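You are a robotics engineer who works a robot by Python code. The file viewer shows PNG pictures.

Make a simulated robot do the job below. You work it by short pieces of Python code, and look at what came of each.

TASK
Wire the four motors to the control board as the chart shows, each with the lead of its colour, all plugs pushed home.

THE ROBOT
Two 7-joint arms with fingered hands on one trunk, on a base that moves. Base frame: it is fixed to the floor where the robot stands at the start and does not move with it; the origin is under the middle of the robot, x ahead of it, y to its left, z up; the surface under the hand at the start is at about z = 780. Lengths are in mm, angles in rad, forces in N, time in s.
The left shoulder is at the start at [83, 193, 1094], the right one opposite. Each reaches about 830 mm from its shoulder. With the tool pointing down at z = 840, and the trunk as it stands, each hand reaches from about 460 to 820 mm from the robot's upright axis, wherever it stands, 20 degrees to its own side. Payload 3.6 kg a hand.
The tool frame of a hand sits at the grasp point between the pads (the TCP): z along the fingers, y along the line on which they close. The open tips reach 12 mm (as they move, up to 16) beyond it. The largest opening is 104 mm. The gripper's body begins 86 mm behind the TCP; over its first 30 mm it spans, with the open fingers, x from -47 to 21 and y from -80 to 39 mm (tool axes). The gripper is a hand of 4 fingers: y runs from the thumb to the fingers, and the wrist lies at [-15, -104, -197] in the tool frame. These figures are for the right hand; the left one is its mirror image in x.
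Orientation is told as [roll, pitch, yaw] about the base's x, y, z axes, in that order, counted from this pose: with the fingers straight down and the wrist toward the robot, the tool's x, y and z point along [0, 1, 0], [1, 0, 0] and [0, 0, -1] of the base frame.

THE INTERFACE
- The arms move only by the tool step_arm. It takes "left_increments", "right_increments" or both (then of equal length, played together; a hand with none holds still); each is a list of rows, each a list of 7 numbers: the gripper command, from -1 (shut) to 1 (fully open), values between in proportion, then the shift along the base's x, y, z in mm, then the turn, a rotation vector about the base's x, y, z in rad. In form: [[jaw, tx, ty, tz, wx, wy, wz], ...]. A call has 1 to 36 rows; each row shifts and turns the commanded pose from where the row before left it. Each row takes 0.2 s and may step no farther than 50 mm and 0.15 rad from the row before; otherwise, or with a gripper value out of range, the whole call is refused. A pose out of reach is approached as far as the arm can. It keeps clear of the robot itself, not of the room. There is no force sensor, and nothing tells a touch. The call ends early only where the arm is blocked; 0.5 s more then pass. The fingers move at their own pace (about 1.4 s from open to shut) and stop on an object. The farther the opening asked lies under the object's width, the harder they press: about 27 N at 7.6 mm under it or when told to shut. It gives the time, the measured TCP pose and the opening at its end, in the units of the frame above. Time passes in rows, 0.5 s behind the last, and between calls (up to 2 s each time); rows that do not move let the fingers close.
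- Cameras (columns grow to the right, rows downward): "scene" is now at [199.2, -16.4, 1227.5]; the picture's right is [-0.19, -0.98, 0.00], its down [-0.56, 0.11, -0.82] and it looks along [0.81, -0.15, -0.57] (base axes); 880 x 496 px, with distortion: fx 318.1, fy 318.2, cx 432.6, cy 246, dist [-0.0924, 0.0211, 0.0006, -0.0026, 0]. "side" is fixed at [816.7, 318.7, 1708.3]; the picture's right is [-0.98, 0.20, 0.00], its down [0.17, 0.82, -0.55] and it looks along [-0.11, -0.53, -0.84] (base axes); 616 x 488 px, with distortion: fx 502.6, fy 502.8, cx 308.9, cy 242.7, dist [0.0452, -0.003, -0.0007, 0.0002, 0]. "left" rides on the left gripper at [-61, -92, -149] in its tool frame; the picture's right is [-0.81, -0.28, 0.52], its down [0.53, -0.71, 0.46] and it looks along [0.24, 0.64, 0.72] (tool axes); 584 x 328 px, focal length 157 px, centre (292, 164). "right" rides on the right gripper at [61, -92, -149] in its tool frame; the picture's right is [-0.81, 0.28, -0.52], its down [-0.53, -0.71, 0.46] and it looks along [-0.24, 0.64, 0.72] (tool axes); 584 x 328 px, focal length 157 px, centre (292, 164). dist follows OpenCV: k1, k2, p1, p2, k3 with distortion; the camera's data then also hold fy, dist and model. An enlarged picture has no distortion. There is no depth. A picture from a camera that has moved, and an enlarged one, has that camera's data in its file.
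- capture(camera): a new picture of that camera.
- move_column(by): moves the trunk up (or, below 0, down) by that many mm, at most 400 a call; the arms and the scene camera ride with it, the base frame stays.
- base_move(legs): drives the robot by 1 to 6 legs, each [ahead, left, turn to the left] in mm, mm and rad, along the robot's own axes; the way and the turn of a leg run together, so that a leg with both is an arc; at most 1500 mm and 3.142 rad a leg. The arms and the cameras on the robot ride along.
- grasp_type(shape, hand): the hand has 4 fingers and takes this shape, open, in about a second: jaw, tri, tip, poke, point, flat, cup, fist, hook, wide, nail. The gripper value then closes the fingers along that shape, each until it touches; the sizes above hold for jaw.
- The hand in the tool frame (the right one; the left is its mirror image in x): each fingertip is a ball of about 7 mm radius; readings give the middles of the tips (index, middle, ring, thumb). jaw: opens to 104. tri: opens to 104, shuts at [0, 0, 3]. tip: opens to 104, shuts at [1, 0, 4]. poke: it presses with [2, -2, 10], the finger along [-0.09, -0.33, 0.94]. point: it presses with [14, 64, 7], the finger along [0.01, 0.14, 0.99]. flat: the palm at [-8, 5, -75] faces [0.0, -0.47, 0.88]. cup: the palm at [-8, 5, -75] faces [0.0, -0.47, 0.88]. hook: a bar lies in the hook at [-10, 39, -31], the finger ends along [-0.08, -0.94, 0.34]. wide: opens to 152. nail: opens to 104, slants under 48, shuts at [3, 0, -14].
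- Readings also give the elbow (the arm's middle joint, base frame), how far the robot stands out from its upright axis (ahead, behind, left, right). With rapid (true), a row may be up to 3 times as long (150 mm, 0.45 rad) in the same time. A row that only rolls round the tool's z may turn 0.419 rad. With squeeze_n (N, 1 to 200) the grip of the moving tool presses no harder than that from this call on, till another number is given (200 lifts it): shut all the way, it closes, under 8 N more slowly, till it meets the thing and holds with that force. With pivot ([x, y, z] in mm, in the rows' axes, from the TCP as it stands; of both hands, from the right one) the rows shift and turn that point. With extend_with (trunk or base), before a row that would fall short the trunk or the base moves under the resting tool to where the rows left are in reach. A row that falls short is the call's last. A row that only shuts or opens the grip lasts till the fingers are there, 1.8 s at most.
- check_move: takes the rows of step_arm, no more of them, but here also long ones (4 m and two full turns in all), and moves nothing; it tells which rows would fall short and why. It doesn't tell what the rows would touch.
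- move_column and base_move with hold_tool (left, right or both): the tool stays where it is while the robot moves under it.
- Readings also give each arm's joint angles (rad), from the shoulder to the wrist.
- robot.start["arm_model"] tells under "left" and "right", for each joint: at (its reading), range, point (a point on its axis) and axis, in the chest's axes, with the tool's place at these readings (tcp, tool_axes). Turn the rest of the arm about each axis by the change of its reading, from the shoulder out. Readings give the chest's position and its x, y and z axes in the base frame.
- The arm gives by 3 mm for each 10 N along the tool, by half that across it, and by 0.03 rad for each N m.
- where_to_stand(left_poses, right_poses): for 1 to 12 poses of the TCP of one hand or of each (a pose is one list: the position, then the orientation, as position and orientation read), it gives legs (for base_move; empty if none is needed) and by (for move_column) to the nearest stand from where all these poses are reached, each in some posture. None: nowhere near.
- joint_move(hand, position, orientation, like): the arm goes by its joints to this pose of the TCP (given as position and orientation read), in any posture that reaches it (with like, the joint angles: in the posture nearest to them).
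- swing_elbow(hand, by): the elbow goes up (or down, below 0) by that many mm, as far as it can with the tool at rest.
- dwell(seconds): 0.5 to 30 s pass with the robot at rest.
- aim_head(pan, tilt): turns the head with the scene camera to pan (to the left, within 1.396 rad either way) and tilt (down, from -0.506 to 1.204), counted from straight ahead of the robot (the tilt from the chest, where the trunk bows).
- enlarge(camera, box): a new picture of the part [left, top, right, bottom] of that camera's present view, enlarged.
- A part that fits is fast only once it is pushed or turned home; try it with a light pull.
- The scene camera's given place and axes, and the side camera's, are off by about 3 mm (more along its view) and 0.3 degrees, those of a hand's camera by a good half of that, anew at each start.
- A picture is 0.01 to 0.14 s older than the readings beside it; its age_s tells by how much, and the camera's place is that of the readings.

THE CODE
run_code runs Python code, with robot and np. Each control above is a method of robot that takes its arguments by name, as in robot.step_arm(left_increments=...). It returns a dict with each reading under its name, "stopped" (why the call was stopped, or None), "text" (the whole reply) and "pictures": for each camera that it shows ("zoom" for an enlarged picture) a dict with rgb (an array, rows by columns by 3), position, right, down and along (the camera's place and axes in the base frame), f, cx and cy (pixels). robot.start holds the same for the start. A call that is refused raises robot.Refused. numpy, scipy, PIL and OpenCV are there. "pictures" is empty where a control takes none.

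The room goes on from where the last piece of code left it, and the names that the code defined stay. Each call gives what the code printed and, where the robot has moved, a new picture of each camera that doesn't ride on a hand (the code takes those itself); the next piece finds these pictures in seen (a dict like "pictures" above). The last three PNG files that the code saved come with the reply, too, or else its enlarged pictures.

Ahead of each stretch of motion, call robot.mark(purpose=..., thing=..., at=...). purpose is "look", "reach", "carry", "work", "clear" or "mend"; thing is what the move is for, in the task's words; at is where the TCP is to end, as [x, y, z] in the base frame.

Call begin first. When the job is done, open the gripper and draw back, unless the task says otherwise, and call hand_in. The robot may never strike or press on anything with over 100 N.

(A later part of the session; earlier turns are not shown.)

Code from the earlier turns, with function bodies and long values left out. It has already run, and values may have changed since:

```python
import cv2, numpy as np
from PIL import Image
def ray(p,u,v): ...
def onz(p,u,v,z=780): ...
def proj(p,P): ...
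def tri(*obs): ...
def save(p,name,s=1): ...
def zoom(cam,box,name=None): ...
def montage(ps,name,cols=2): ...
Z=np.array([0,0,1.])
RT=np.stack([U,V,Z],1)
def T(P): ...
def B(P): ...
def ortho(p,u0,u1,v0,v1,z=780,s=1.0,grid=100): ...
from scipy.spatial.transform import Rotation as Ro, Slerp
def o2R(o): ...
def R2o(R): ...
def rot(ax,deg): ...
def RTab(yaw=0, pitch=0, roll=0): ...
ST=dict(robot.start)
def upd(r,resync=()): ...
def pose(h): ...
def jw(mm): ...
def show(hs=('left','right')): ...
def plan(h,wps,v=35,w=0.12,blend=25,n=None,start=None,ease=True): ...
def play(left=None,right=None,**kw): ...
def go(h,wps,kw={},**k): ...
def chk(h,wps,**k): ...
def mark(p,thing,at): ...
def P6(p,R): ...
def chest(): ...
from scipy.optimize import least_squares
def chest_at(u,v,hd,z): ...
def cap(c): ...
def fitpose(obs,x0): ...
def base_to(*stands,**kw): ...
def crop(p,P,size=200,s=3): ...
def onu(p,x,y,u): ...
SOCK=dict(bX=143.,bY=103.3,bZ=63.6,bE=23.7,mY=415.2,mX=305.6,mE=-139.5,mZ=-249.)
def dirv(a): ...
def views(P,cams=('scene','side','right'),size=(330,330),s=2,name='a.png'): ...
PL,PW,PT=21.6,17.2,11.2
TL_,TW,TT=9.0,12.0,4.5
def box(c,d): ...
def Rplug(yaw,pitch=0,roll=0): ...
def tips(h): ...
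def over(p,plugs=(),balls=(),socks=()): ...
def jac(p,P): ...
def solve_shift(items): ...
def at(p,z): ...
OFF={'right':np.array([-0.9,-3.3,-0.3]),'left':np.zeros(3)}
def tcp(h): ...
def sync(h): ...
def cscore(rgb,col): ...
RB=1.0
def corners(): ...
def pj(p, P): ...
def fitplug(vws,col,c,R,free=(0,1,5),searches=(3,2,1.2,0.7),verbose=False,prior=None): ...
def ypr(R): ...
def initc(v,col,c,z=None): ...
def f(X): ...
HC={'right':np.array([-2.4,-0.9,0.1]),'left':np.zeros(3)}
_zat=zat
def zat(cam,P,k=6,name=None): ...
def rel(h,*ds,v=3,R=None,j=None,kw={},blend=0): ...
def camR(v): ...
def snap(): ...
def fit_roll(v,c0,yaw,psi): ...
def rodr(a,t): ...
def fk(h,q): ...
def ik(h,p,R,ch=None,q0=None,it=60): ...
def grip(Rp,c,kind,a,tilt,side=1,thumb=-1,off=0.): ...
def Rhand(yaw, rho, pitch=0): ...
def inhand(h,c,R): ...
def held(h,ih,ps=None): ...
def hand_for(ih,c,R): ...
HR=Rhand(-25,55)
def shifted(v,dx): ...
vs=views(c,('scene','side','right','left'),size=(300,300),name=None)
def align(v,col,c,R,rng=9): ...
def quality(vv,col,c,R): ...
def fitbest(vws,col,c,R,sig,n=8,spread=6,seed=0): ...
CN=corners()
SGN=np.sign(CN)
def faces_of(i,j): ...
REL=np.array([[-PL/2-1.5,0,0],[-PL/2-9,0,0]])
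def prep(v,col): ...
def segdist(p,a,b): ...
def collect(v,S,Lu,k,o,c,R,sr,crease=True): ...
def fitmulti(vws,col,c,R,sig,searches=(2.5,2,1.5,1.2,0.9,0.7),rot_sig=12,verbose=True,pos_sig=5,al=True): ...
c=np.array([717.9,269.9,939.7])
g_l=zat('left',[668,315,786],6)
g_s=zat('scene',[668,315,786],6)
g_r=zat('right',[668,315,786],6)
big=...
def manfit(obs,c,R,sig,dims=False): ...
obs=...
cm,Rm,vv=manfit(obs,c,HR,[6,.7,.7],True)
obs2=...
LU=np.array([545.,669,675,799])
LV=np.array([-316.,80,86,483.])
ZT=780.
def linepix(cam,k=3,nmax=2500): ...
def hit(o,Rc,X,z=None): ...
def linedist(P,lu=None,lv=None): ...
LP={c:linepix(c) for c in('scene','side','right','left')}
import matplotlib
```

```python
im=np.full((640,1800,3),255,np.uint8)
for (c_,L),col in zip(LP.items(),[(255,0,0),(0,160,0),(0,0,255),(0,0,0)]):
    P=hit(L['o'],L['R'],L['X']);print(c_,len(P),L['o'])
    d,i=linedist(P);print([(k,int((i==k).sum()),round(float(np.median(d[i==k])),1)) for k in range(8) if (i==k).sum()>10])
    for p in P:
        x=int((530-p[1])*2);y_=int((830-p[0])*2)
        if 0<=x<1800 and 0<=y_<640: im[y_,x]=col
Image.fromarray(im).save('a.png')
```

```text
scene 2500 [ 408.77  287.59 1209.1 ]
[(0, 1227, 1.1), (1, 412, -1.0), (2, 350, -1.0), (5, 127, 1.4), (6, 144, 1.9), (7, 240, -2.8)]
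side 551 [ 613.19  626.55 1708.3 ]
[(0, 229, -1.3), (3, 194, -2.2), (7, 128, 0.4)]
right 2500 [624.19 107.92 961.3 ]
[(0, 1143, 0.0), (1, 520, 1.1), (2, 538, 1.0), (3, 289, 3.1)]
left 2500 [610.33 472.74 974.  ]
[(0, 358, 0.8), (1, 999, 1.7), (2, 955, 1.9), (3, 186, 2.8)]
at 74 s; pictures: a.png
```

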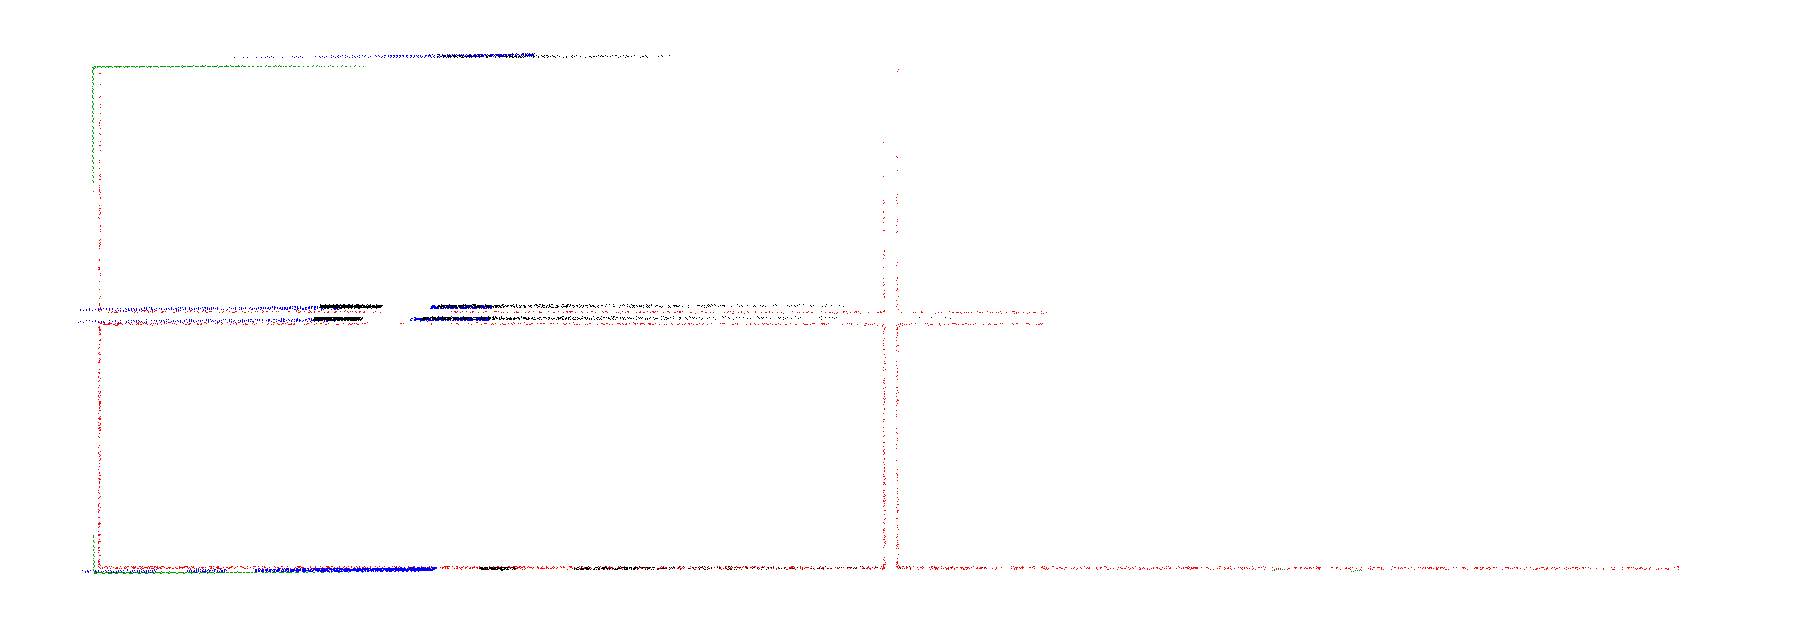

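```python
def linepix(cam,k=4,nmax=1500,p=None):
    p=cap(cam);h,w=p['rgb'].shape[:2];out=[]
    g=np.array([[u,v,780] for u in np.linspace(545,799,12) for v in np.linspace(-316,483,35)]);q=proj(p,B(g));ok=((B(g)-p['position'])@p['along'])>40
    for i in range(k):
        for j in range(k):
            bx=[int(j*w/k),int(i*h/k),int((j+1)*w/k),int((i+1)*h/k)]
            if not np.any(ok&(q[:,0]>bx[0])&(q[:,0]<bx[2])&(q[:,1]>bx[1])&(q[:,1]<bx[3])): continue
            z=zoom(cam,bx);a=cv2.GaussianBlur(z['rgb'].astype(np.float32),(0,0),0.7);D=(a[...,2]-a[...,0])/(a.mean(2)+20)
            O=cv2.morphologyEx(D,cv2.MORPH_OPEN,np.ones((17,17),np.uint8));gr=(a[...,1]-a[...,0])/(a.mean(2)+20)
            m=(D-O>0.17)&(O<-0.1)&(O>-0.45)&(D<0.55)&(D>-0.1)&(gr>-0.1)&(gr<0.16)
            yy,xx=np.nonzero(m);out.append(np.stack([(xx-z['cx'])/z['f'],(yy-z['cy'])/z.get('fy',z['f']),np.ones(len(xx))],1))
    X=np.vstack(out);X=X[np.random.RandomState(0).permutation(len(X))]
    o=T(p['position']);Rc=RT.T@camR(p);U_,_,Vt=np.linalg.svd(Rc);Rc=U_@Vt
    P=hit(o,Rc,X);d,i=linedist(P);m=abs(d)<12;X=X[m];P=P[m]
    cell=np.floor(P[:,:2]/12).astype(int);cnt={};keep=[]
    for n,ce in enumerate(map(tuple,cell)):
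        cnt[ce]=cnt.get(ce,0)+1
        if cnt[ce]<=10: keep.append(n)
    return dict(o=o,R=Rc,X=X[keep],cam=cam)
FW,FH,HW,HH=21.5,14.8,14.2,6.5
def sockshift(v,c,rng=9):
    Lm=np.log(v['rgb'].astype(np.float32).min(2)+25);k=v['f']/pj(v,[c])[1][0]
    def poly(w,h):
        m=np.zeros(Lm.shape,np.uint8);q=pj(v,np.array(c)+np.array([[0,w,h],[0,-w,h],[0,-w,-h],[0,w,-h]])/2)[0];cv2.fillConvexPoly(m,(q*16).round().astype(np.int32),255,cv2.LINE_AA,4);return m.astype(np.float32)/255
    fr=poly(FW,FH)-poly(HW,HH);bg=poly(FW+4,FH+4)-poly(FW,FH)+poly(HW,HH);t=(fr/fr.sum()-bg/bg.sum()).astype(np.float32)
    ys,xs=np.nonzero(t);y0,y1,x0,x1=ys.min(),ys.max()+1,xs.min(),xs.max()+1;n=int(rng*k)
    Pd=cv2.copyMakeBorder(Lm,n,n,n,n,cv2.BORDER_REPLICATE);r=cv2.matchTemplate(Pd[y0:y1+2*n,x0:x1+2*n],t[y0:y1,x0:x1],cv2.TM_CCORR)
    iy,ix=np.unravel_index(np.argmax(r),r.shape);return np.array([ix-n,iy-n],float),float(r.max())
LP={c:linepix(c) for c in('scene','side','right','left')}
for c_,L in LP.items():
    d,i=linedist(hit(L['o'],L['R'],L['X']));print(c_,[(k,int((i==k).sum()),round(float(np.median(d[i==k])),1)) for k in range(8) if (i==k).sum()>5])
SO={};ims=[]
for c_ in LP:
    p=cap(c_)
    for s,vv_ in SOCK.items():
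        P=np.array([836,vv_,812.]);q=proj(p,B(P))[0]
        if (B(P)-p['position'])@p['along']<30 or not(10<q[0]<p['rgb'].shape[1]-10 and 10<q[1]<p['rgb'].shape[0]-10): continue
        z=_zat(c_,P,6);k=z['f']/pj(z,[P])[1][0];v=crop(z,P,int(50*k),240/int(50*k));d,sc_=sockshift(v,P)
        q=pj(v,[P])[0][0]+d;SO[c_,s]=(np.array([(q[0]-v['cx'])/v['f'],(q[1]-v['cy'])/v['fy'],1]),sc_)
        im=over(shifted(v,d),socks=[P]);cv2.putText(im,f'{c_} {s} {sc_:.2f}',(2,14),0,0.5,(255,255,0),1);ims.append(im)
montage(ims,'a.png',8)
```

```text
scene [(0, 650, 1.1), (1, 610, -1.2), (2, 573, -1.3), (3, 426, -3.8), (4, 99, 5.6), (5, 206, 1.3), (6, 198, 2.1), (7, 396, -2.9)]
side [(0, 554, -0.8), (1, 198, -1.0), (2, 184, -0.8), (3, 633, -1.5), (4, 102, -2.4), (5, 146, -1.0), (6, 137, -0.3), (7, 110, 0.0)]
right [(0, 147, -0.2), (1, 156, 0.9), (2, 153, 1.0), (3, 184, 2.6), (7, 87, 7.4)]
left [(0, 420, 1.4), (1, 427, 2.1), (2, 441, 2.1), (3, 293, 2.9), (5, 50, 2.4), (6, 89, 3.3)]
at 74 s; pictures: a.png
```

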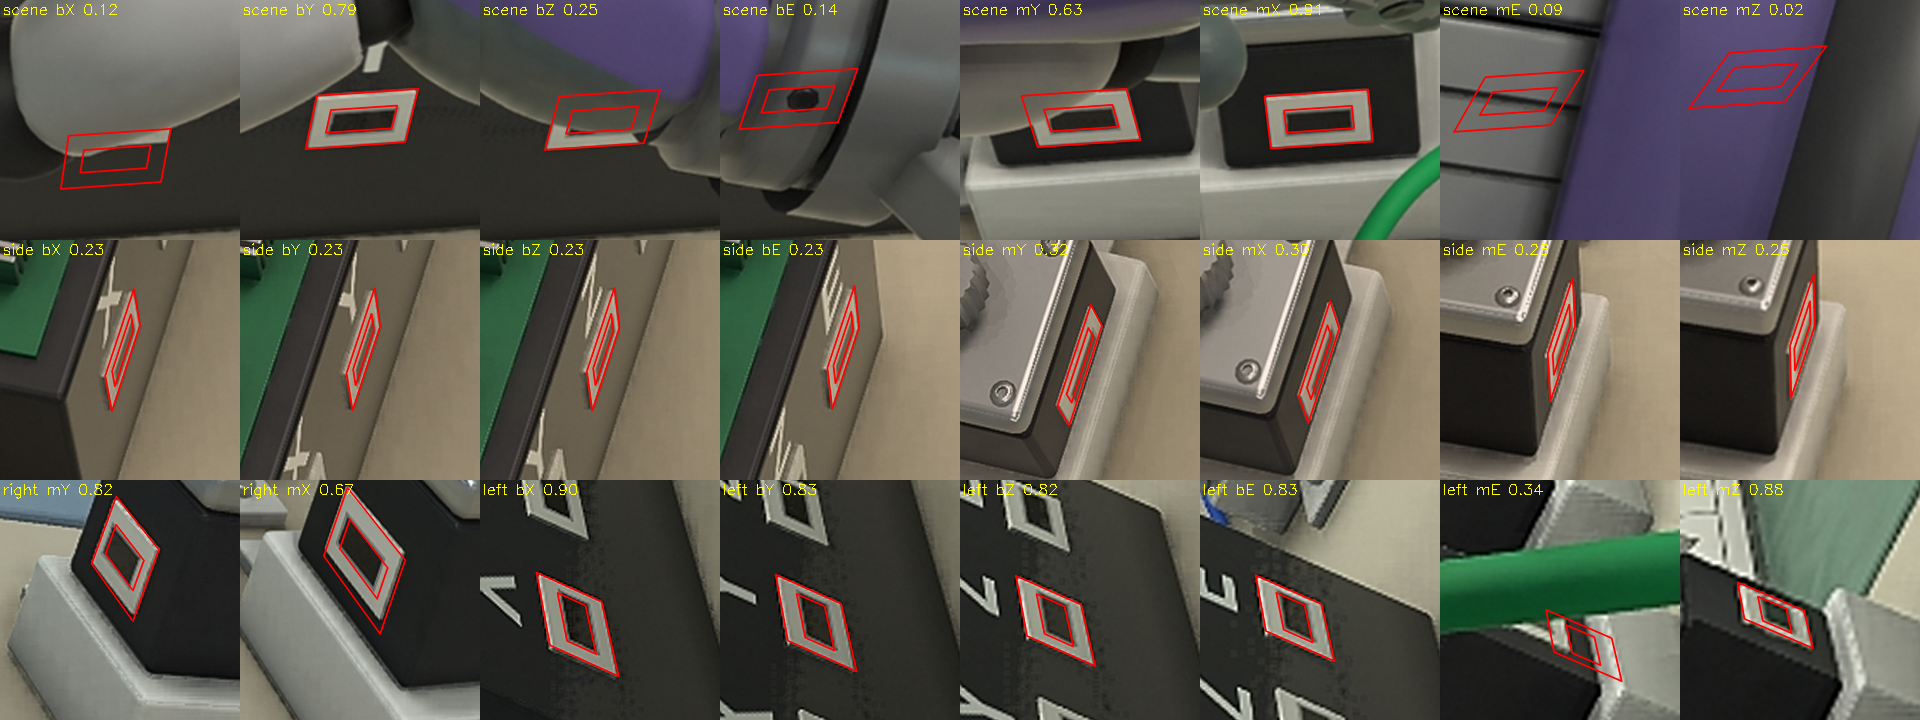

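```python
good=[k for k,(x,s) in SO.items() if (k[0]=='side' or s>0.6)]
cams=list(LP)
PRI={'scene':(3,5,0.3),'side':(3,5,0.3),'right':(0.9,3,0.2),'left':(0.9,3,0.2)}
def geom(g):
    uc,a,gap,vc,b,th,us,um,zs,d1,m1,m2,dvc=g
    lu=uc+np.array([-gap/2-a,-gap/2,gap/2,gap/2+a]);lv=vc+np.array([-gap/2-b,-gap/2,gap/2,gap/2+b]);v0=vc+dvc
    so={'bX':[us,v0+1.5*d1,zs],'bY':[us,v0+.5*d1,zs],'bZ':[us,v0-.5*d1,zs],'bE':[us,v0-1.5*d1,zs],'mX':[um,v0+m1,zs],'mY':[um,v0+m2,zs],'mE':[um,v0-m1,zs],'mZ':[um,v0-m2,zs]}
    return lu,lv,th,so
g0=np.array([672,123.5,6.2,83,396,0,836,836,812,40,222.5,332.5,0])
def campose(L,x): return L['o']+L['R']@x[:3],L['R']@cv2.Rodrigues(np.deg2rad(x[3:6]))[0]
def lres(o,Rc,X,lu,lv,idx=None):
    P=hit(o,Rc,X);i=linedist(P,lu,lv)[1] if idx is None else idx;val=np.r_[lu,lv][i];ax=(i>=4).astype(int)
    r=X@Rc.T;r/=np.linalg.norm(r,axis=1)[:,None];n=np.zeros_like(r);dz=o[2]-ZT;da=val-o[ax]
    n[np.arange(len(r)),ax]=dz;n[:,2]=da;n/=np.linalg.norm(n,axis=1)[:,None]
    return (n*r).sum(1)*np.linalg.norm(P-o,axis=1),i
def sres(o,Rc,X,P):
    r=Rc@X;r/=np.linalg.norm(r);d=np.array(P)-o;return d-r*(r@d)
x=np.r_[g0,np.zeros(24)];x[13+2]=-5
for it in range(5):
    lu,lv,th,so=geom(x[:13]);IDX={}
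    def cp(x,k):
        o,Rc=campose(LP[cams[k]],x[13+6*k:19+6*k]);Q=rodr(Z,np.deg2rad(-x[5]));c0=np.array([672,83,0]);return Q@(o-c0)+c0,Q@Rc
    for k,c_ in enumerate(cams): IDX[c_]=lres(*cp(x,k),LP[c_]['X'],lu,lv)[1]
    def f(x):
        lu,lv,th,so=geom(x[:13]);out=[]
        for k,c_ in enumerate(cams):
            a,b,cc=PRI[c_];out.append(x[13+6*k:19+6*k]/[a,a,b,cc,cc,cc]);o,Rc=cp(x,k)
            r=lres(o,Rc,LP[c_]['X'],lu,lv,IDX[c_])[0];out.append(np.sign(r)*np.sqrt(np.log1p((r/1.2)**2))*0.9)
            for kk in good:
                if kk[0]==c_: out.append(sres(o,Rc,SO[kk][0],so[kk[1]])/0.3)
        return np.concatenate(out)
    s=least_squares(f,x);x=s.x
lu,lv,th,so=geom(x[:13]);print(x[:13]);print(lu,lv,th);print({k:np.round(v,2).tolist() for k,v in so.items()})
for k,c_ in enumerate(cams):
    o,Rc=cp(x,k);r=lres(o,Rc,LP[c_]['X'],lu,lv,IDX[c_])[0]
    print(c_,x[13+6*k:19+6*k],'world shift',o-LP[c_]['o'],[round(float(np.median(r[IDX[c_]==j])),2) for j in range(8) if (IDX[c_]==j).sum()>10],[np.linalg.norm(sres(o,Rc,SO[kk][0],so[kk[1]])).round(2).item() for kk in good if kk[0]==c_])
XB=x.copy()
```

```text
[674.75 123.57   6.14  86.22 397.73   0.18 839.55 839.71 815.55  39.92 224.64 334.65  -0.38]
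[548.12 671.68 677.82 801.39] [-314.58   83.15   89.28  487.01] 0.18098369690271507
{'bX': [839.55, 145.71, 815.55], 'bY': [839.55, 105.79, 815.55], 'bZ': [839.55, 65.87, 815.55], 'bE': [839.55, 25.95, 815.55], 'mX': [839.71, 310.47, 815.55], 'mY': [839.71, 420.49, 815.55], 'mE': [839.71, -138.81, 815.55], 'mZ': [839.71, -248.82, 815.55]}
scene [-3.67 -1.53 -5.18  0.24 -0.11 -0.16] world shift [-1.48  4.74  4.78] [0.04, 0.05, -0.07, -0.03, -0.02, -0.3, 0.27, -0.01] [0.33, 0.12, 0.1]
side [-2.75  1.11 -1.99 -0.07 -0.1  -0.  ] world shift [3.96 2.74 1.06] [-0.01, 0.08, 0.07, -0.02, 0.07, -0.28, 0.18, -0.11] [0.12, 0.18, 0.26, 0.23, 0.29, 0.22, 0.12, 0.39]
right [-0.35  1.36  1.69 -0.27  0.1   0.03] world shift [ 1.11  1.64 -1.24] [0.02, -0.02, -0.04, 0.1, 0.07] [0.15, 0.41]
left [ 2.44  0.32  3.82 -0.05 -0.06  0.05] world shift [ 1.74 -3.79 -2.12] [0.01, 0.06, -0.07, 0.0, -0.25, 0.04] [0.14, 0.1, 0.18, 0.09, 0.11]
at 74 s; pictures: none, as the robot has not moved
```

```python
Bold=RT.copy()
TH=np.deg2rad(-24.3+XB[5]);U=np.array([np.cos(TH),np.sin(TH),0]);V=np.array([-np.sin(TH),np.cos(TH),0]);RT=np.stack([U,V,Z],1)
c0=np.array([672,83,0.]);dd=T(Bold@c0)-c0;print(dd)
LU=lu+dd[0];LV=lv+dd[1];SK={k:np.array(v)+dd for k,v in so.items()};print(LU,LV,SK)
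MOUNT={'scene':XB[13:19].copy(),'side':XB[19:25].copy(),'right':XB[25:31].copy(),'left':XB[31:37].copy()}
CAL={}
def calcam(cam,verbose=True,socks=True):
    """pose of this camera at the present rest, from the table lines and sockets"""
    L=linepix(cam);x0=MOUNT[cam].copy()
    if cam in HC: L['o']=L['o']+T(pose(cam)[1]@HC[cam])
    S=[];p=cap(cam);o,Rc=campose(L,x0)
    if socks:
      for s_,P in SK.items():
        q=proj(p,B(P))[0]
        if (B(P)-p['position'])@p['along']<30 or not(10<q[0]<p['rgb'].shape[1]-10 and 10<q[1]<p['rgb'].shape[0]-10): continue
        z=setcam(_zat(cam,P,6),o,Rc);k=z['f']/pj(z,[P])[1][0];v=crop(z,P,int(50*k),240/int(50*k));d,sc_=sockshift(v,P,5)
        if sc_>(0.2 if cam=='side' else 0.68):
            q=pj(v,[P])[0][0]+d;S.append((np.array([(q[0]-v['cx'])/v['f'],(q[1]-v['cy'])/v['fy'],1]),P,s_))
    x=x0.copy();pri=np.array([1.5,1.5,1.5,.15,.15,.15])*(0.2 if cam=='side' else 1)
    for it in range(4):
        idx=lres(*campose(L,x),L['X'],LU,LV)[1]
        def f(x):
            o,Rc=campose(L,x);r=lres(o,Rc,L['X'],LU,LV,idx)[0];out=[(x-x0)/pri,np.sign(r)*np.sqrt(np.log1p((r/1.2)**2))*0.9]
            for X,P,_ in S: e=sres(o,Rc,X,P);out.append(np.sign(e)*np.sqrt(np.log1p((e/0.6)**2))*2)
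            return np.concatenate(out)
        x=least_squares(f,x).x
    o,Rc=campose(L,x);CAL[cam]=(o,Rc,ST['time_s'])
    if verbose: print(cam,'d',x-x0,'shift',o-L['o'],'n',len(L['X']),[(s_,np.linalg.norm(sres(o,Rc,X,P)).round(2).item()) for X,P,s_ in S])
    return x
def setcam(p,o,Rc):
    q=dict(p);q['position']=B(o);M=RT@Rc;q['right'],q['down'],q['along']=M.T;return q
def cviews(P,cams,mm=48,px=600):
    out=[]
    for c_ in cams:
        z=setcam(_zat(c_,P,6),*CAL[c_][:2]);k=z['f']/pj(z,[P])[1][0];n=int(mm*k);out.append(crop(z,P,n,px/n))
    return out
for c_ in cams: calcam(c_)
def fitsil(vws,col,c,R,sig,searches=(1.2,0.9,0.7,0.5),free=range(6),dims=False,verbose=True,crease=False,rot_sig=12):
    global CN
    c0=np.array(c,float);R0_=R.copy();PR=[prep(v,col) for v in vws];nv=len(vws);free=list(free);CN0=corners()
    ks=[v['f']/pj(v,[c0])[1][0] for v in vws];x=np.zeros(9+2*nv);msk=np.zeros(9);msk[free]=1;msk[6:]=dims
    def mk(x): y=x[:9]*msk;return c0+y[:3],cv2.Rodrigues(np.deg2rad(y[3:6]))[0]@R0_,x[9:].reshape(-1,2),CN0+SGN*y[6:9]/2
    for sr in searches:
        c,R,off,CN=mk(x);data=[collect(v,S,Lu,k,o,c,R,sr,crease) for v,(S,Lu),k,o in zip(vws,PR,ks,off)]
        def f(x):
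            cc,RR,off,C_=mk(x);M=np.vstack([C_,REL]);out=[0.06*x[:3],0.3*x[3:6]/rot_sig,0.1*x[6:9],(0.3*off/np.array(sig)[:,None]).ravel()]
            for v,k,L,o in zip(vws,ks,data,off):
                if not len(L): continue
                q=pj(v,cc+M@RR.T)[0]+o*k;a=q[L[:,0].astype(int)];e=q[L[:,1].astype(int)]-a;n=np.stack([e[:,1],-e[:,0]],1)/np.linalg.norm(e,axis=1)[:,None]
                r=((L[:,2:4]-a)*n).sum(1)/k-L[:,4];fs=np.where(L[:,5]>0,0.3,max(0.12,sr/5))
                out.append(np.sign(r)*fs*np.sqrt(np.log1p((r/fs)**2))*np.where(L[:,5]>0,0.6,1))
            return np.concatenate(out)
        s=least_squares(f,x,max_nfev=25);x=s.x
    c,R,off,_=mk(x);CN=corners()
    if verbose: print('n',[len(d) for d in data],'mad',np.median(abs(s.fun[9+2*nv:])).round(3),'c',c,'ypr',ypr(R),'off',off.round(1).tolist(),('dims',np.array([PL,PW,PT])+x[6:9]) if dims else '')
    return c,R,[shifted(v,o*k) for v,o,k in zip(vws,off,ks)]
gv=cviews([676,320,786],('scene','right','left'));cg=initc(gv[0],'green',[676,320,785.6]);print(cg)
cg,Rg1,gvv=fitsil(gv,'green',cg,Rplug(-56),[.2,.2,.2],(3,2,1.2,.8,.5),dims=True)
hv=cviews([718,268,939],('scene','side','right','left'))
montage([over(v,[(cg,Rg1)]) for v in gvv],'a.png',3)
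montage([over(v,[(cm+dd,Rm)]) for v in hv],'b.png',2)
```

```text
[ 0.26 -2.12  0.  ]
[548.37 671.94 678.08 801.65] [-316.7    81.02   87.16  484.89] {'bX': array([839.81, 143.59, 815.55]), 'bY': array([839.81, 103.67, 815.55]), 'bZ': array([839.81,  63.75, 815.55]), 'bE': array([839.81,  23.83, 815.55]), 'mX': array([839.96, 308.35, 815.55]), 'mY': array([839.96, 418.36, 815.55]), 'mE': array([ 839.96, -140.93,  815.55]), 'mZ': array([ 839.96, -250.94,  815.55])}
scene d [-0.09 -0.07  0.01 -0.01  0.01 -0.01] shift [-2.06  4.    4.81] n 3036 [('bY', 0.31), ('mX', 0.01)]
side d [-0.07 -0.11 -0.08 -0.    0.   -0.01] shift [2.32 2.53 1.19] n 2019 [('bX', 0.23), ('bY', 0.22), ('bZ', 0.22), ('bE', 0.26), ('mX', 0.23), ('mY', 0.41), ('mE', 0.51), ('mZ', 0.08)]
right d [-1.39 -0.88 -0.98  0.09  0.09  0.16] shift [-0.87  1.42 -0.99] n 775 [('mX', 0.08), ('mY', 0.09)]
left d [-0.96  1.   -0.09  0.02 -0.04  0.01] shift [ 1.72 -3.49 -1.64] n 1725 [('bX', 0.19), ('bY', 0.21), ('bZ', 0.18), ('bE', 0.18), ('mZ', 0.13)]
[683.27 321.86 785.6 ]
n [77, 81, 116] mad 0.06 c [682.92 321.36 786.53] ypr [-56.34   4.23  -0.22] off [[0.0, 0.1], [0.1, 0.0], [-0.1, -0.0]] ('dims', array([21.66, 18.55, 12.54]))
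at 74 s; pictures: a.png, b.png
```

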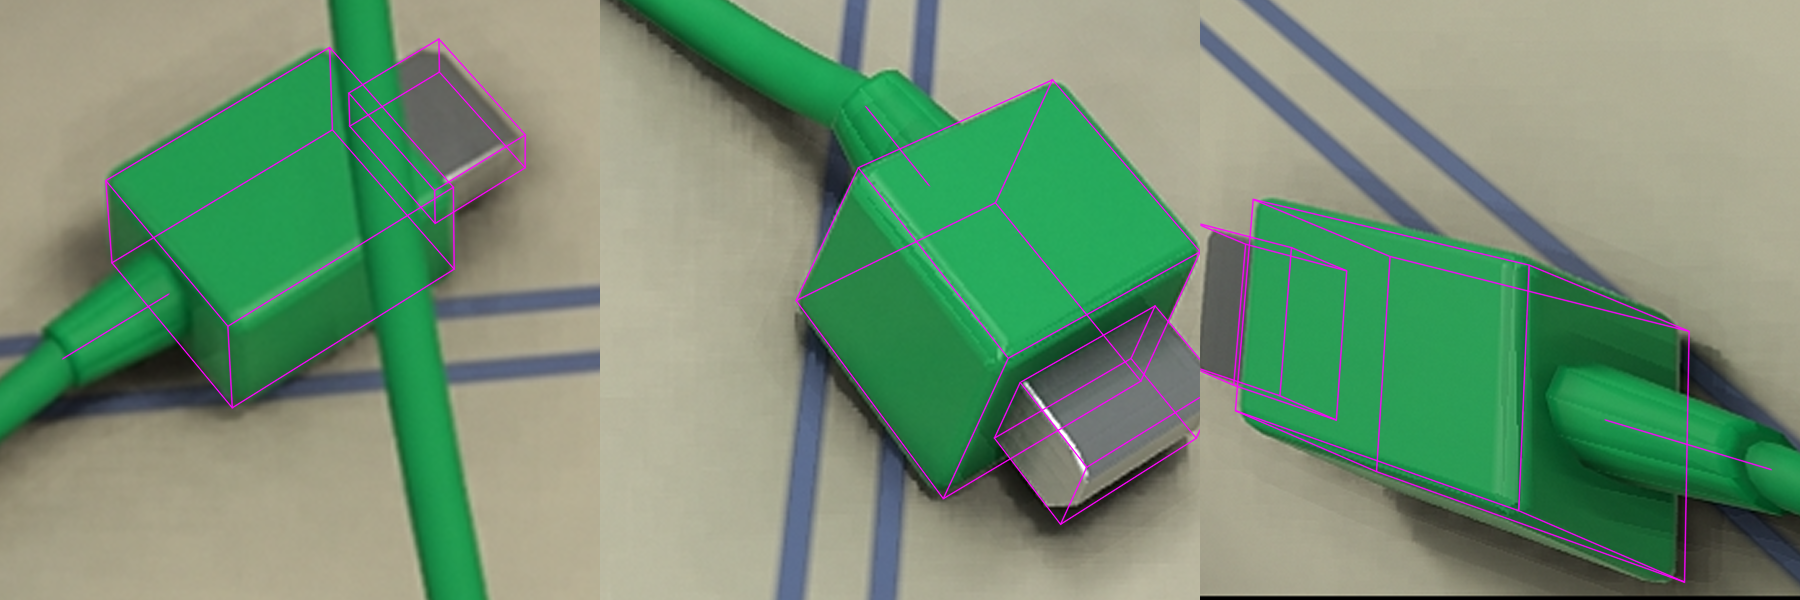

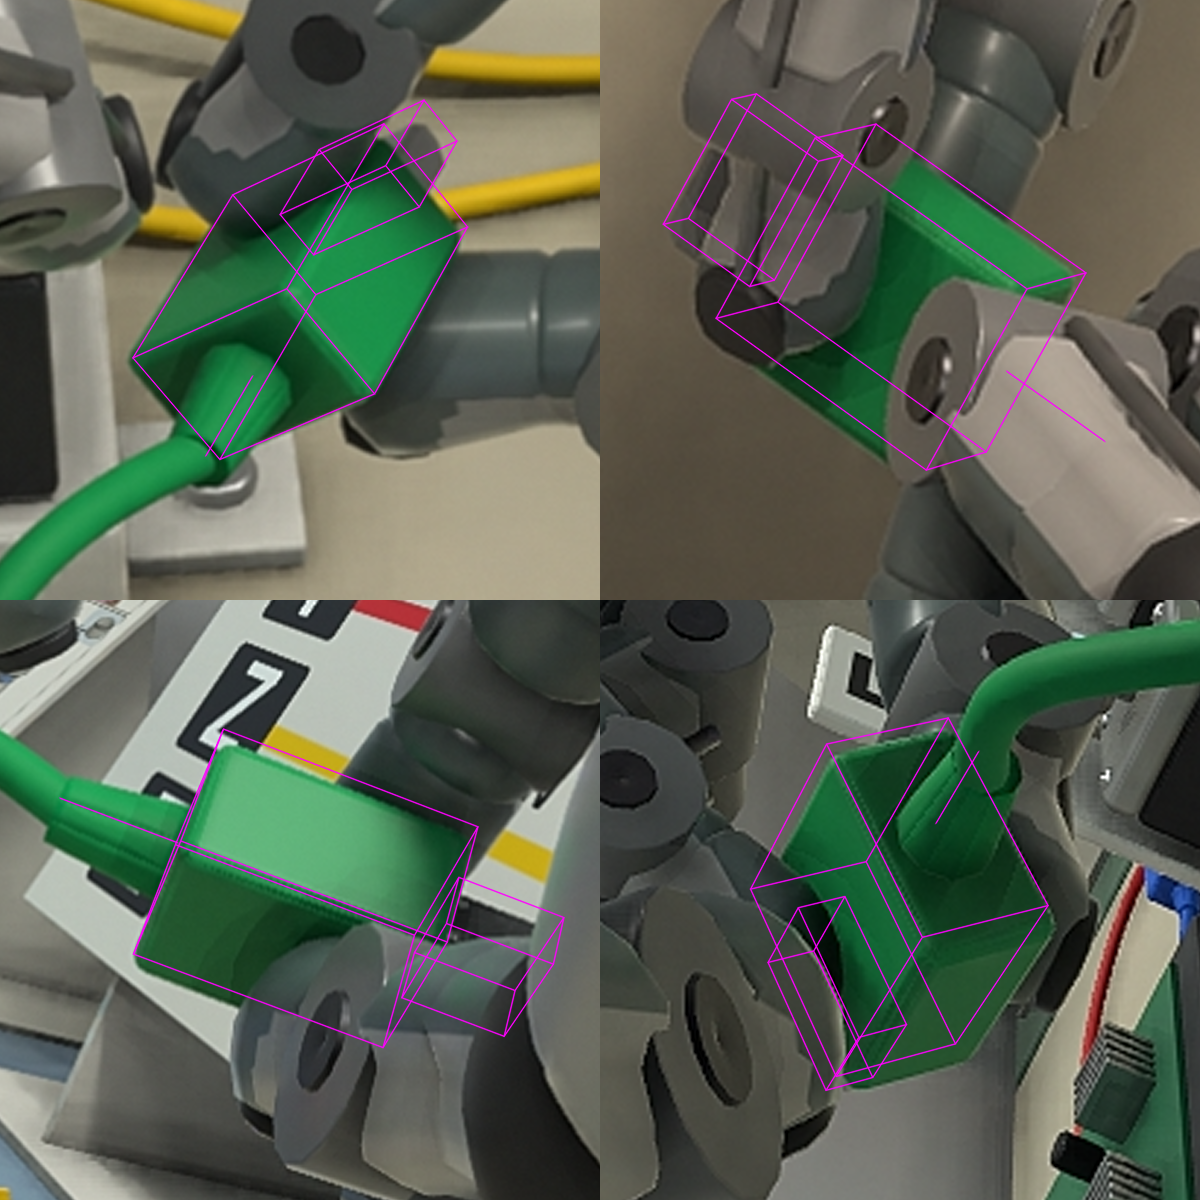

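```python
PL,PW,PT=21.7,18.4,12.4;CN=corners();TL_=8.5
PLUG=box([0,0,0],[PL,PW,PT])+box([PL/2+TL_/2,0,0],[TL_,TW,TT])+[(np.array([-PL/2,0,0]),np.array([-PL/2-10,0,0]))]
cH,RH,vv=fitsil(hv,'green',cm+dd+[0,0,-0.7],Rm,[.3,.3,.3,.3],(1.5,1.2,.8,.5))
cH2,RH2,_=fitsil(hv,'green',cH,RH,[.3,.3,.3,.3],(.8,.5),crease=True)
ALONG={'right':1.5,'left':3.7}
def trueoff(h):
    p=cap(h);o=T(p['position'])+T(pose(h)[1]@HC[h])+T(p['along'])*ALONG[h];return CAL[h][0]-o
for h in('left','right'): OFF[h]=trueoff(h);sync(h)
print(OFF)
print('right tips in plug',(tips('right')[[0,3]]+OFF['right']-cH)@RH)
p2,R2=grip(RH,cH,'W',-4.5,42,-1,-1);print(p2,tcp('left'),T(R2[:,2]),np.rad2deg(Ro.from_matrix(R2@pose('left')[1].T).as_rotvec()))
montage([over(v,[(cH,RH)],list(tips('right')[[0,3]]+OFF['right'])+list(tips('left')[[0,3]]+OFF['left'])) for v in vv],'a.png',2)
chk('left',[(p2-20*T(R2[:,2]),R2,None),(p2,R2,None)]);
```

```text
n [51, 39, 59, 55] mad 0.074 c [718.57 268.41 938.69] ypr [-26.04   1.08 138.87] off [[0.0, 0.1], [-0.0, -0.1], [-0.1, -0.0], [-0.1, 0.1]] 
n [71, 46, 67, 73] mad 0.081 c [718.3  268.42 938.58] ypr [-25.88   0.87 137.9 ] off [[-0.1, 0.1], [-0.0, -0.0], [0.1, -0.0], [0.1, -0.0]] 
{'right': array([-1.61,  0.13, -1.12]), 'left': array([ 0.65,  0.05, -1.88])}
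right tips in plug [[ 5.32  2.5  -8.6 ]
 [ 6.64  2.02 13.94]]
[713.1  273.15 940.95] [696.33 303.63 968.12] [ 0.38 -0.73 -0.57] [-3.11  5.53 -0.97]
every row is in reach
left fingertips at the last pose, as now bent (base frame): [[750.0, -55.0, 953.0], [769.0, -4.0, 970.0], [784.0, -1.0, 981.0], [774.0, -34.0, 926.0]]
at 74 s; pictures: scene, side, a.png
```

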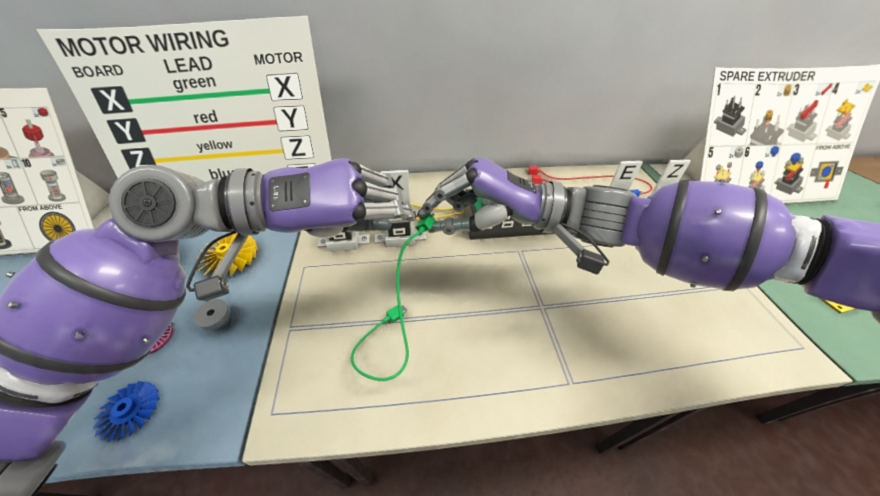

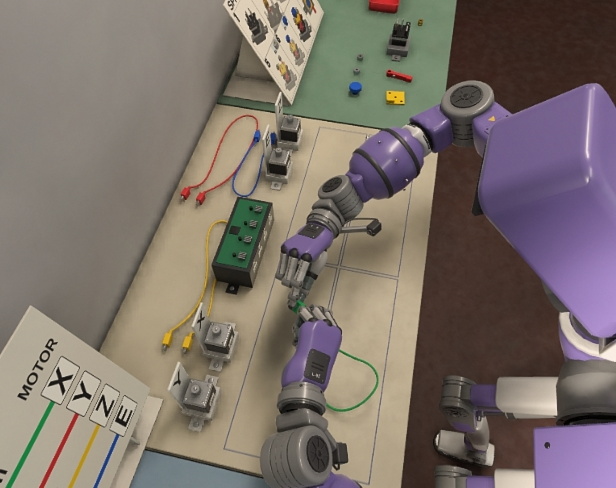

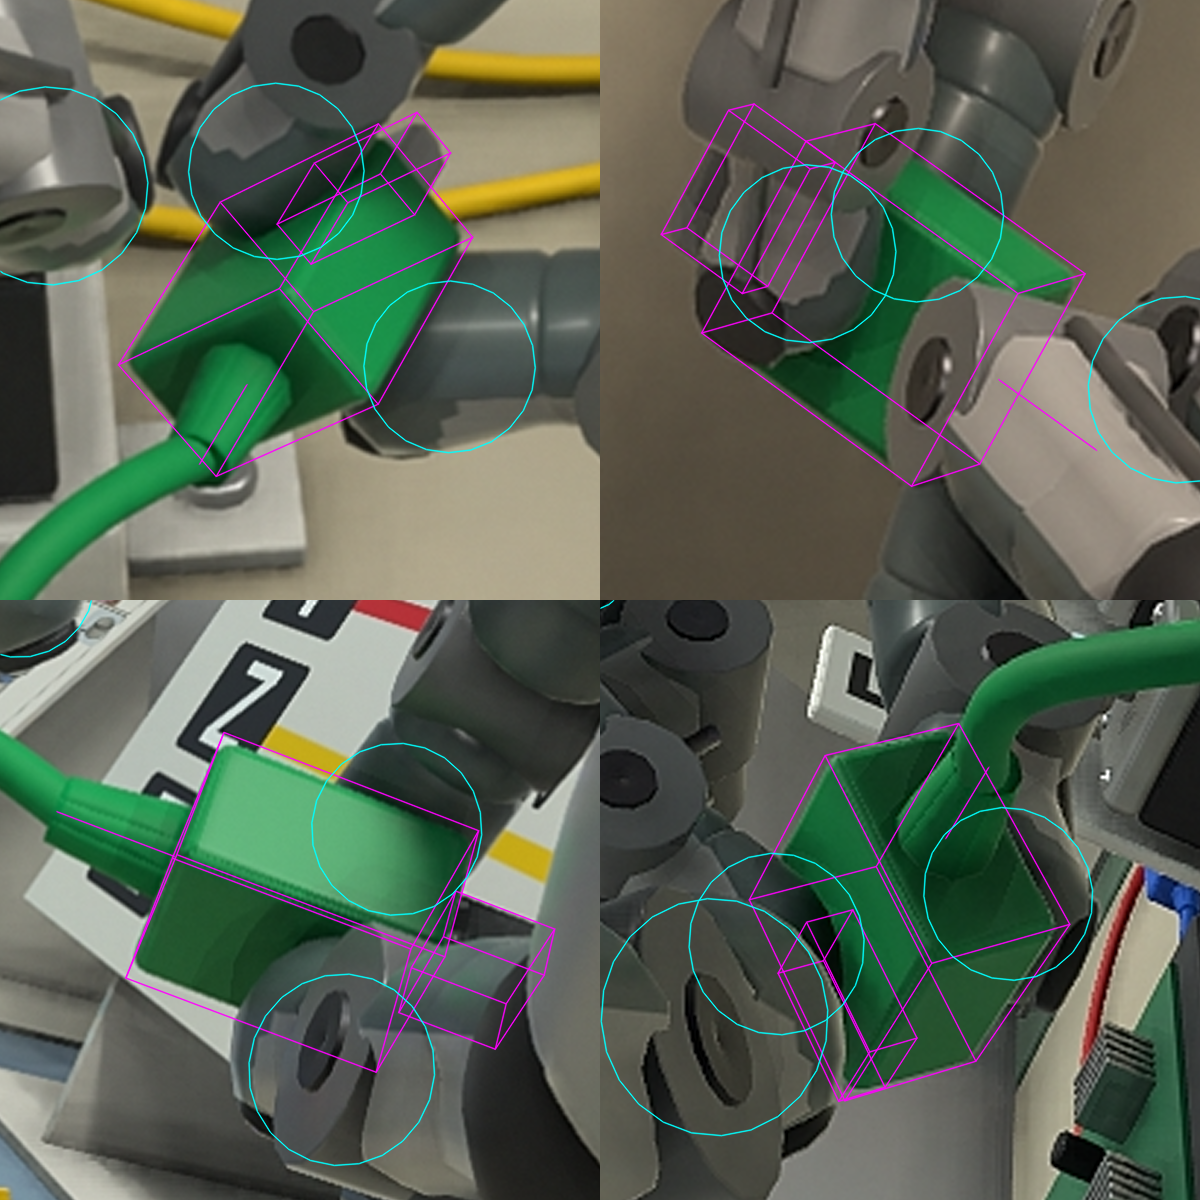

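```python
mark('reach','green lead',p2)
go('left',[(p2-22*T(R2[:,2]),R2,None),(p2,R2,None)],v=10,w=0.06,blend=5);show(['left']);print(ST['left_fingertips'],ST['right_fingertips'])
def calall(cs=('scene','side','right','left'),verbose=False):
    for c_ in cs:
        if c_=='side': CAL[c_]=(CAL[c_][0],CAL[c_][1],ST['time_s']);continue
        calcam(c_,verbose)
        if c_ in HC: OFF[c_]=trueoff(c_)
calall(verbose=True);print(OFF)
hv=cviews(cH,('scene','side','right','left'),mm=60)
print('left tips in plug',(tips('left')[[0,3]]+OFF['left']-cH)@RH)
montage([over(v,[(cH,RH)],list(tips('left')[[0,3]]+OFF['left'])) for v in hv],'a.png',2)
```

```text
left T [711.49 272.42 942.6 ] rpy [  40.34  -40.97 -114.88] w 28.2 err [-1.6  -0.73  1.65] [0.21 0.1  0.06] elbow [470.23 642.44 878.2 ] q [ 1.15  0.57 -0.52  1.9   1.89 -0.92 -1.39]
base [216.13 292.78] -0.58 chest [ 282.63  295.49 1101.5 ] t 75.2
[[-0.2, 20.3, 4.4], [8.5, -3.4, -47.2], [25.6, -6.8, -54.7], [0.3, -21.8, 2.3]] [[1.0, 8.7, 3.7], [-9.2, -1.7, -58.6], [-24.1, -4.1, -64.4], [1.3, -12.6, 2.1]]
scene d [-0.16 -0.02  0.01  0.    0.01 -0.  ] shift [-2.1   4.07  4.78] n 3035 [('bY', 0.33)]
right d [-1.11 -0.99 -0.75  0.06  0.06  0.18] shift [-0.56  1.49 -0.77] n 750 [('mX', 0.08), ('mY', 0.12)]
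left d [-0.44  1.71 -0.08  0.   -0.1   0.05] shift [ 1.94 -3.65 -2.23] n 1684 [('bX', 0.15), ('bY', 0.21), ('bZ', 0.11), ('bE', 0.12), ('mE', 0.09), ('mZ', 0.08)]
{'right': array([-1.31,  0.2 , -0.9 ]), 'left': array([ 0.91, -0.13, -2.69])}
left tips in plug [[ -4.42  20.4    2.12]
 [ -5.57 -21.69   0.12]]
at 76 s; pictures: scene, side, a.png
```

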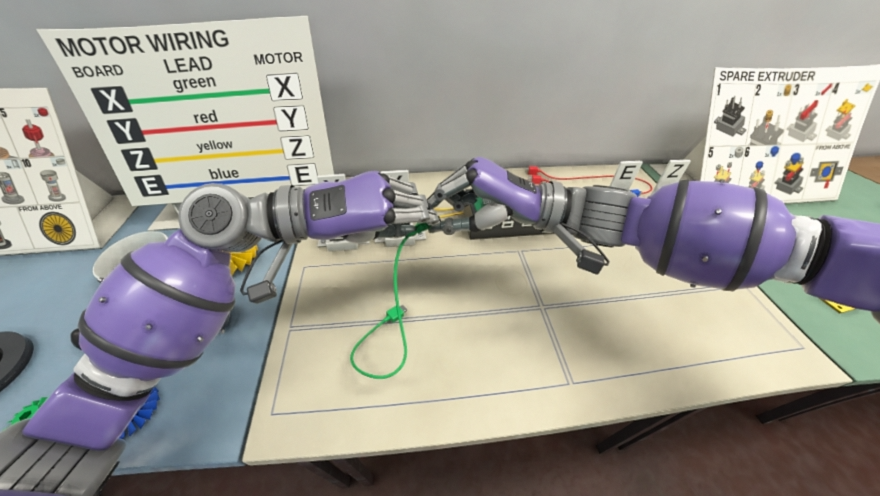

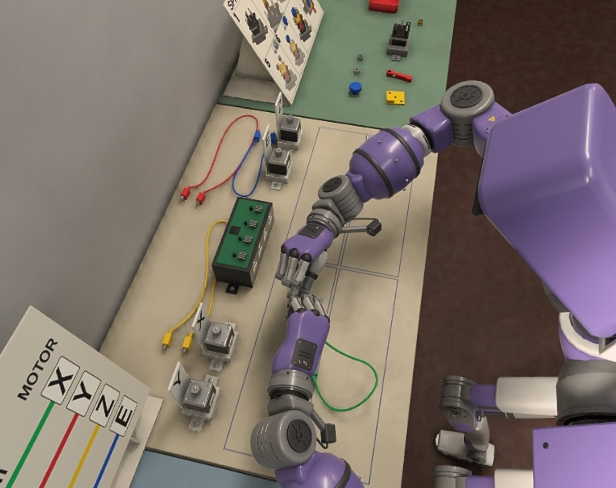

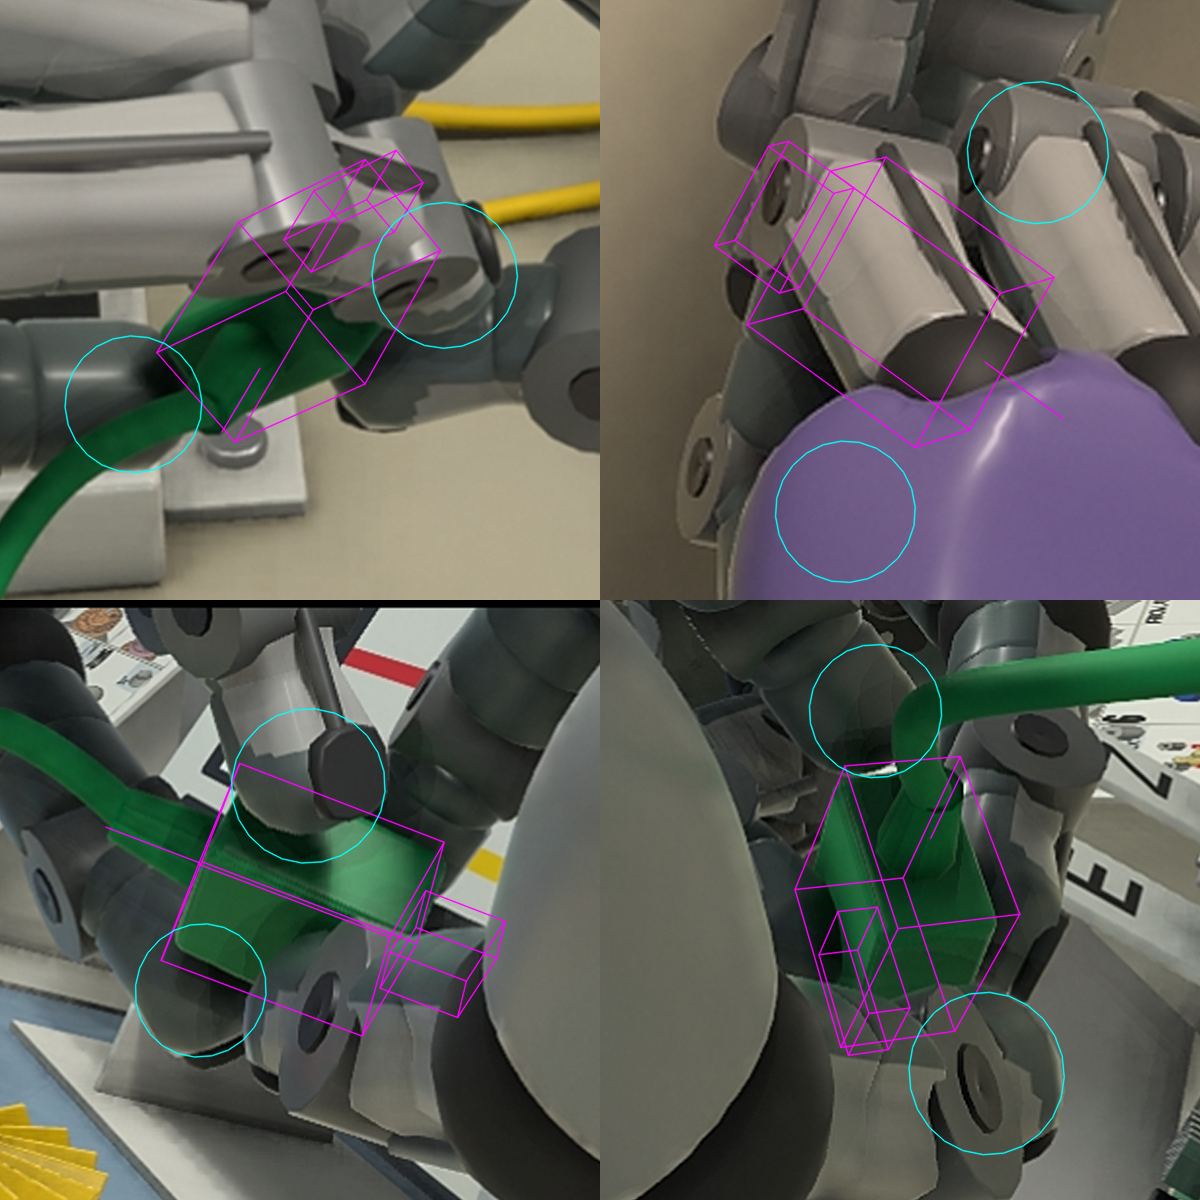

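```python
def fitms(vws,col,c,R,sig,n=6,spread=7,searches=(2.5,1.8,1.2,.8,.5),seed=0,crease=True):
    rs=np.random.RandomState(seed);out=[]
    for i in range(n):
        Ri=R if i==0 else Ro.from_rotvec(np.deg2rad(rs.randn(3)*spread)).as_matrix()@R
        ci=c if i==0 else c+rs.randn(3)*0.8
        cc,RR,vv=fitsil(vws,col,ci,Ri,sig,searches[:2],verbose=False)
        cc,RR,vv=fitsil(vws,col,cc,RR,sig,searches[2:],verbose=False,crease=crease);out.append((quality(vv,col,cc,RR),cc,RR,vv))
    out.sort(key=lambda o:-o[0][0])
    for o in out[:3]: print(float(o[0][0]),np.array(o[0][1]),o[1],ypr(o[2]))
    return out[0][1:]
u3=[hv[0],hv[2],hv[3]]
cH,RH,vv=fitms(u3,'green',cH+[0,0,1.5],RH,[.3,.3,.3],n=8)
print('left tips in plug',(tips('left')[[0,3]]+OFF['left']-cH)@RH,'right',(tips('right')[[0,3]]+OFF['right']-cH)@RH)
montage([over(v,[(cH,RH)]) for v in vv],'a.png',3)
```

```text
72.75 [15.   26.5  31.25] [719.29 267.52 938.92] [-35.12   4.99 137.7 ]
72.0 [14.25 26.5  31.25] [719.3  267.48 938.92] [-35.09   5.2  137.71]
72.0 [14.25 26.5  31.25] [719.29 267.54 938.92] [-35.15   4.98 137.68]
left tips in plug [[ -3.6   20.18   2.95]
 [ -8.13 -21.68   0.88]] right [[ 5.38  1.87 -8.69]
 [ 8.06  0.87 12.48]]
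at 76 s; pictures: a.png
```

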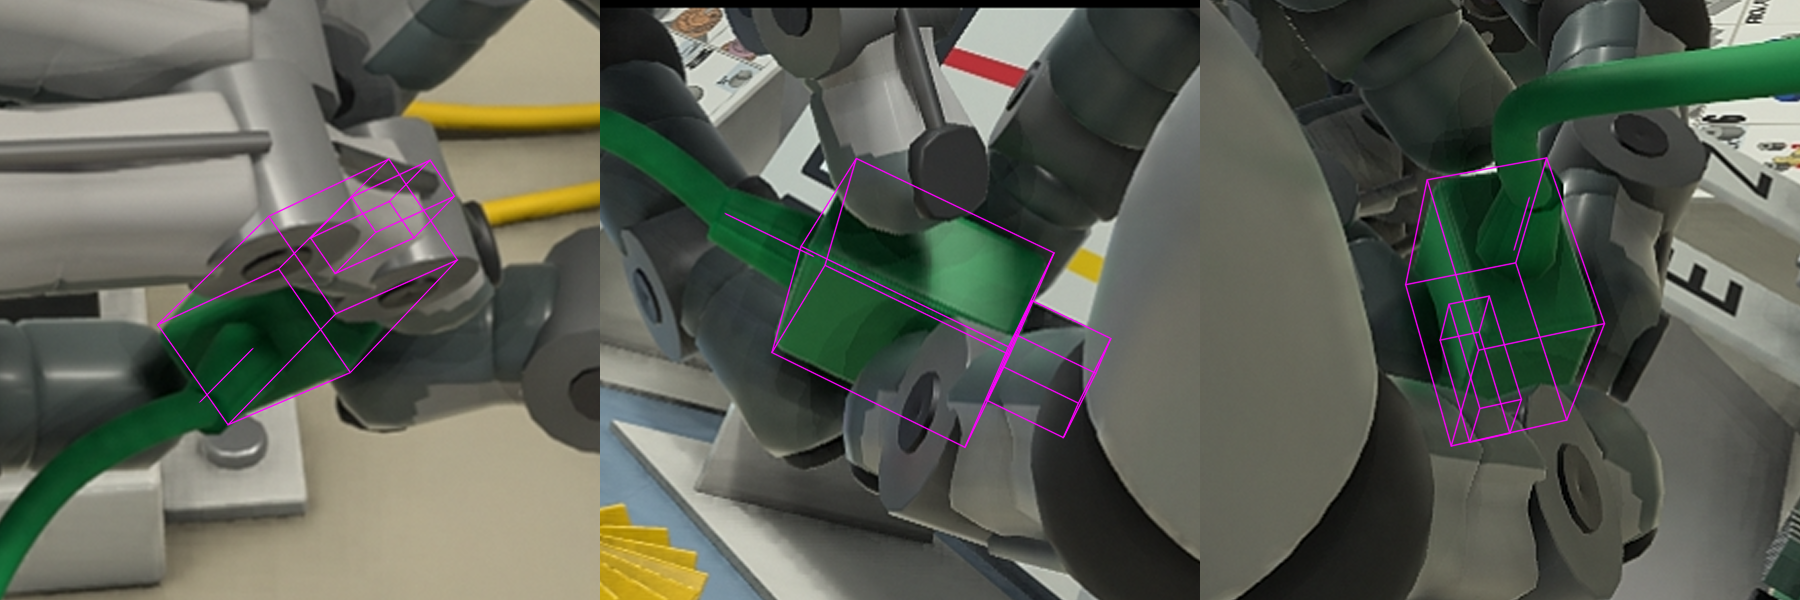

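```python
sync('left')
p2,R2=grip(RH,cH,'W',-3.0,42,-1,-1,off=-1.2);print(p2-tcp('left'),np.rad2deg(Ro.from_matrix(R2@pose('left')[1].T).as_rotvec()))
go('left',[(p2,R2,None)],v=4,w=0.06)
play(left=[[-1,0,0,0,0,0,0]],squeeze_n=200);show(['left']);print(ST['left_fingertips'],ST['right_fingertips'],ST['right_grip_width'])
calall();hv=cviews(cH,('scene','right','left'),mm=60)
cH,RH,vv=fitms(hv,'green',cH,RH,[.3,.3,.3],n=4)
print('left tips in plug',(tips('left')[[0,3]]+OFF['left']-cH)@RH,'right',(tips('right')[[0,3]]+OFF['right']-cH)@RH)
montage([over(v,[(cH,RH)]) for v in vv],'a.png',3)
```

```text
[ 3.08 -0.76  0.69] [ 2.28  3.24 -9.07]
left T [714.65 270.99 943.1 ] rpy [  35.24  -42.34 -120.61] w 13.3 err [-0.83 -0.54  2.5 ] [-0.19  0.14 -0.04] elbow [496.3  625.08 889.5 ] q [ 1.25  0.51 -0.53  1.73  2.02 -1.11 -1.45]
base [216.13 292.78] -0.58 chest [ 282.54  295.45 1101.5 ] t 78.8
[[-1.0, 13.1, 2.9], [8.9, -3.2, -52.1], [25.2, -7.7, -60.1], [0.4, -14.9, 2.9]] [[1.0, 8.7, 3.7], [-9.2, -1.7, -58.6], [-24.1, -4.1, -64.4], [1.2, -11.6, 2.1]] 8.6
55.75 [16.5  24.5  14.75] [719.44 267.65 938.38] [-28.37   1.03 138.61]
55.5 [15.5 24.5 15.5] [719.43 267.66 938.37] [-28.39   1.04 138.57]
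46.75 [ 9.25 17.25 20.25] [719.53 266.71 938.58] [-34.23   0.45 140.13]
left tips in plug [[ -4.78  12.99   1.35]
 [ -2.48 -14.95   1.02]] right [[ 5.97  2.85 -8.12]
 [ 6.02  2.19 12.24]]
at 79 s; pictures: scene, side, a.png
```

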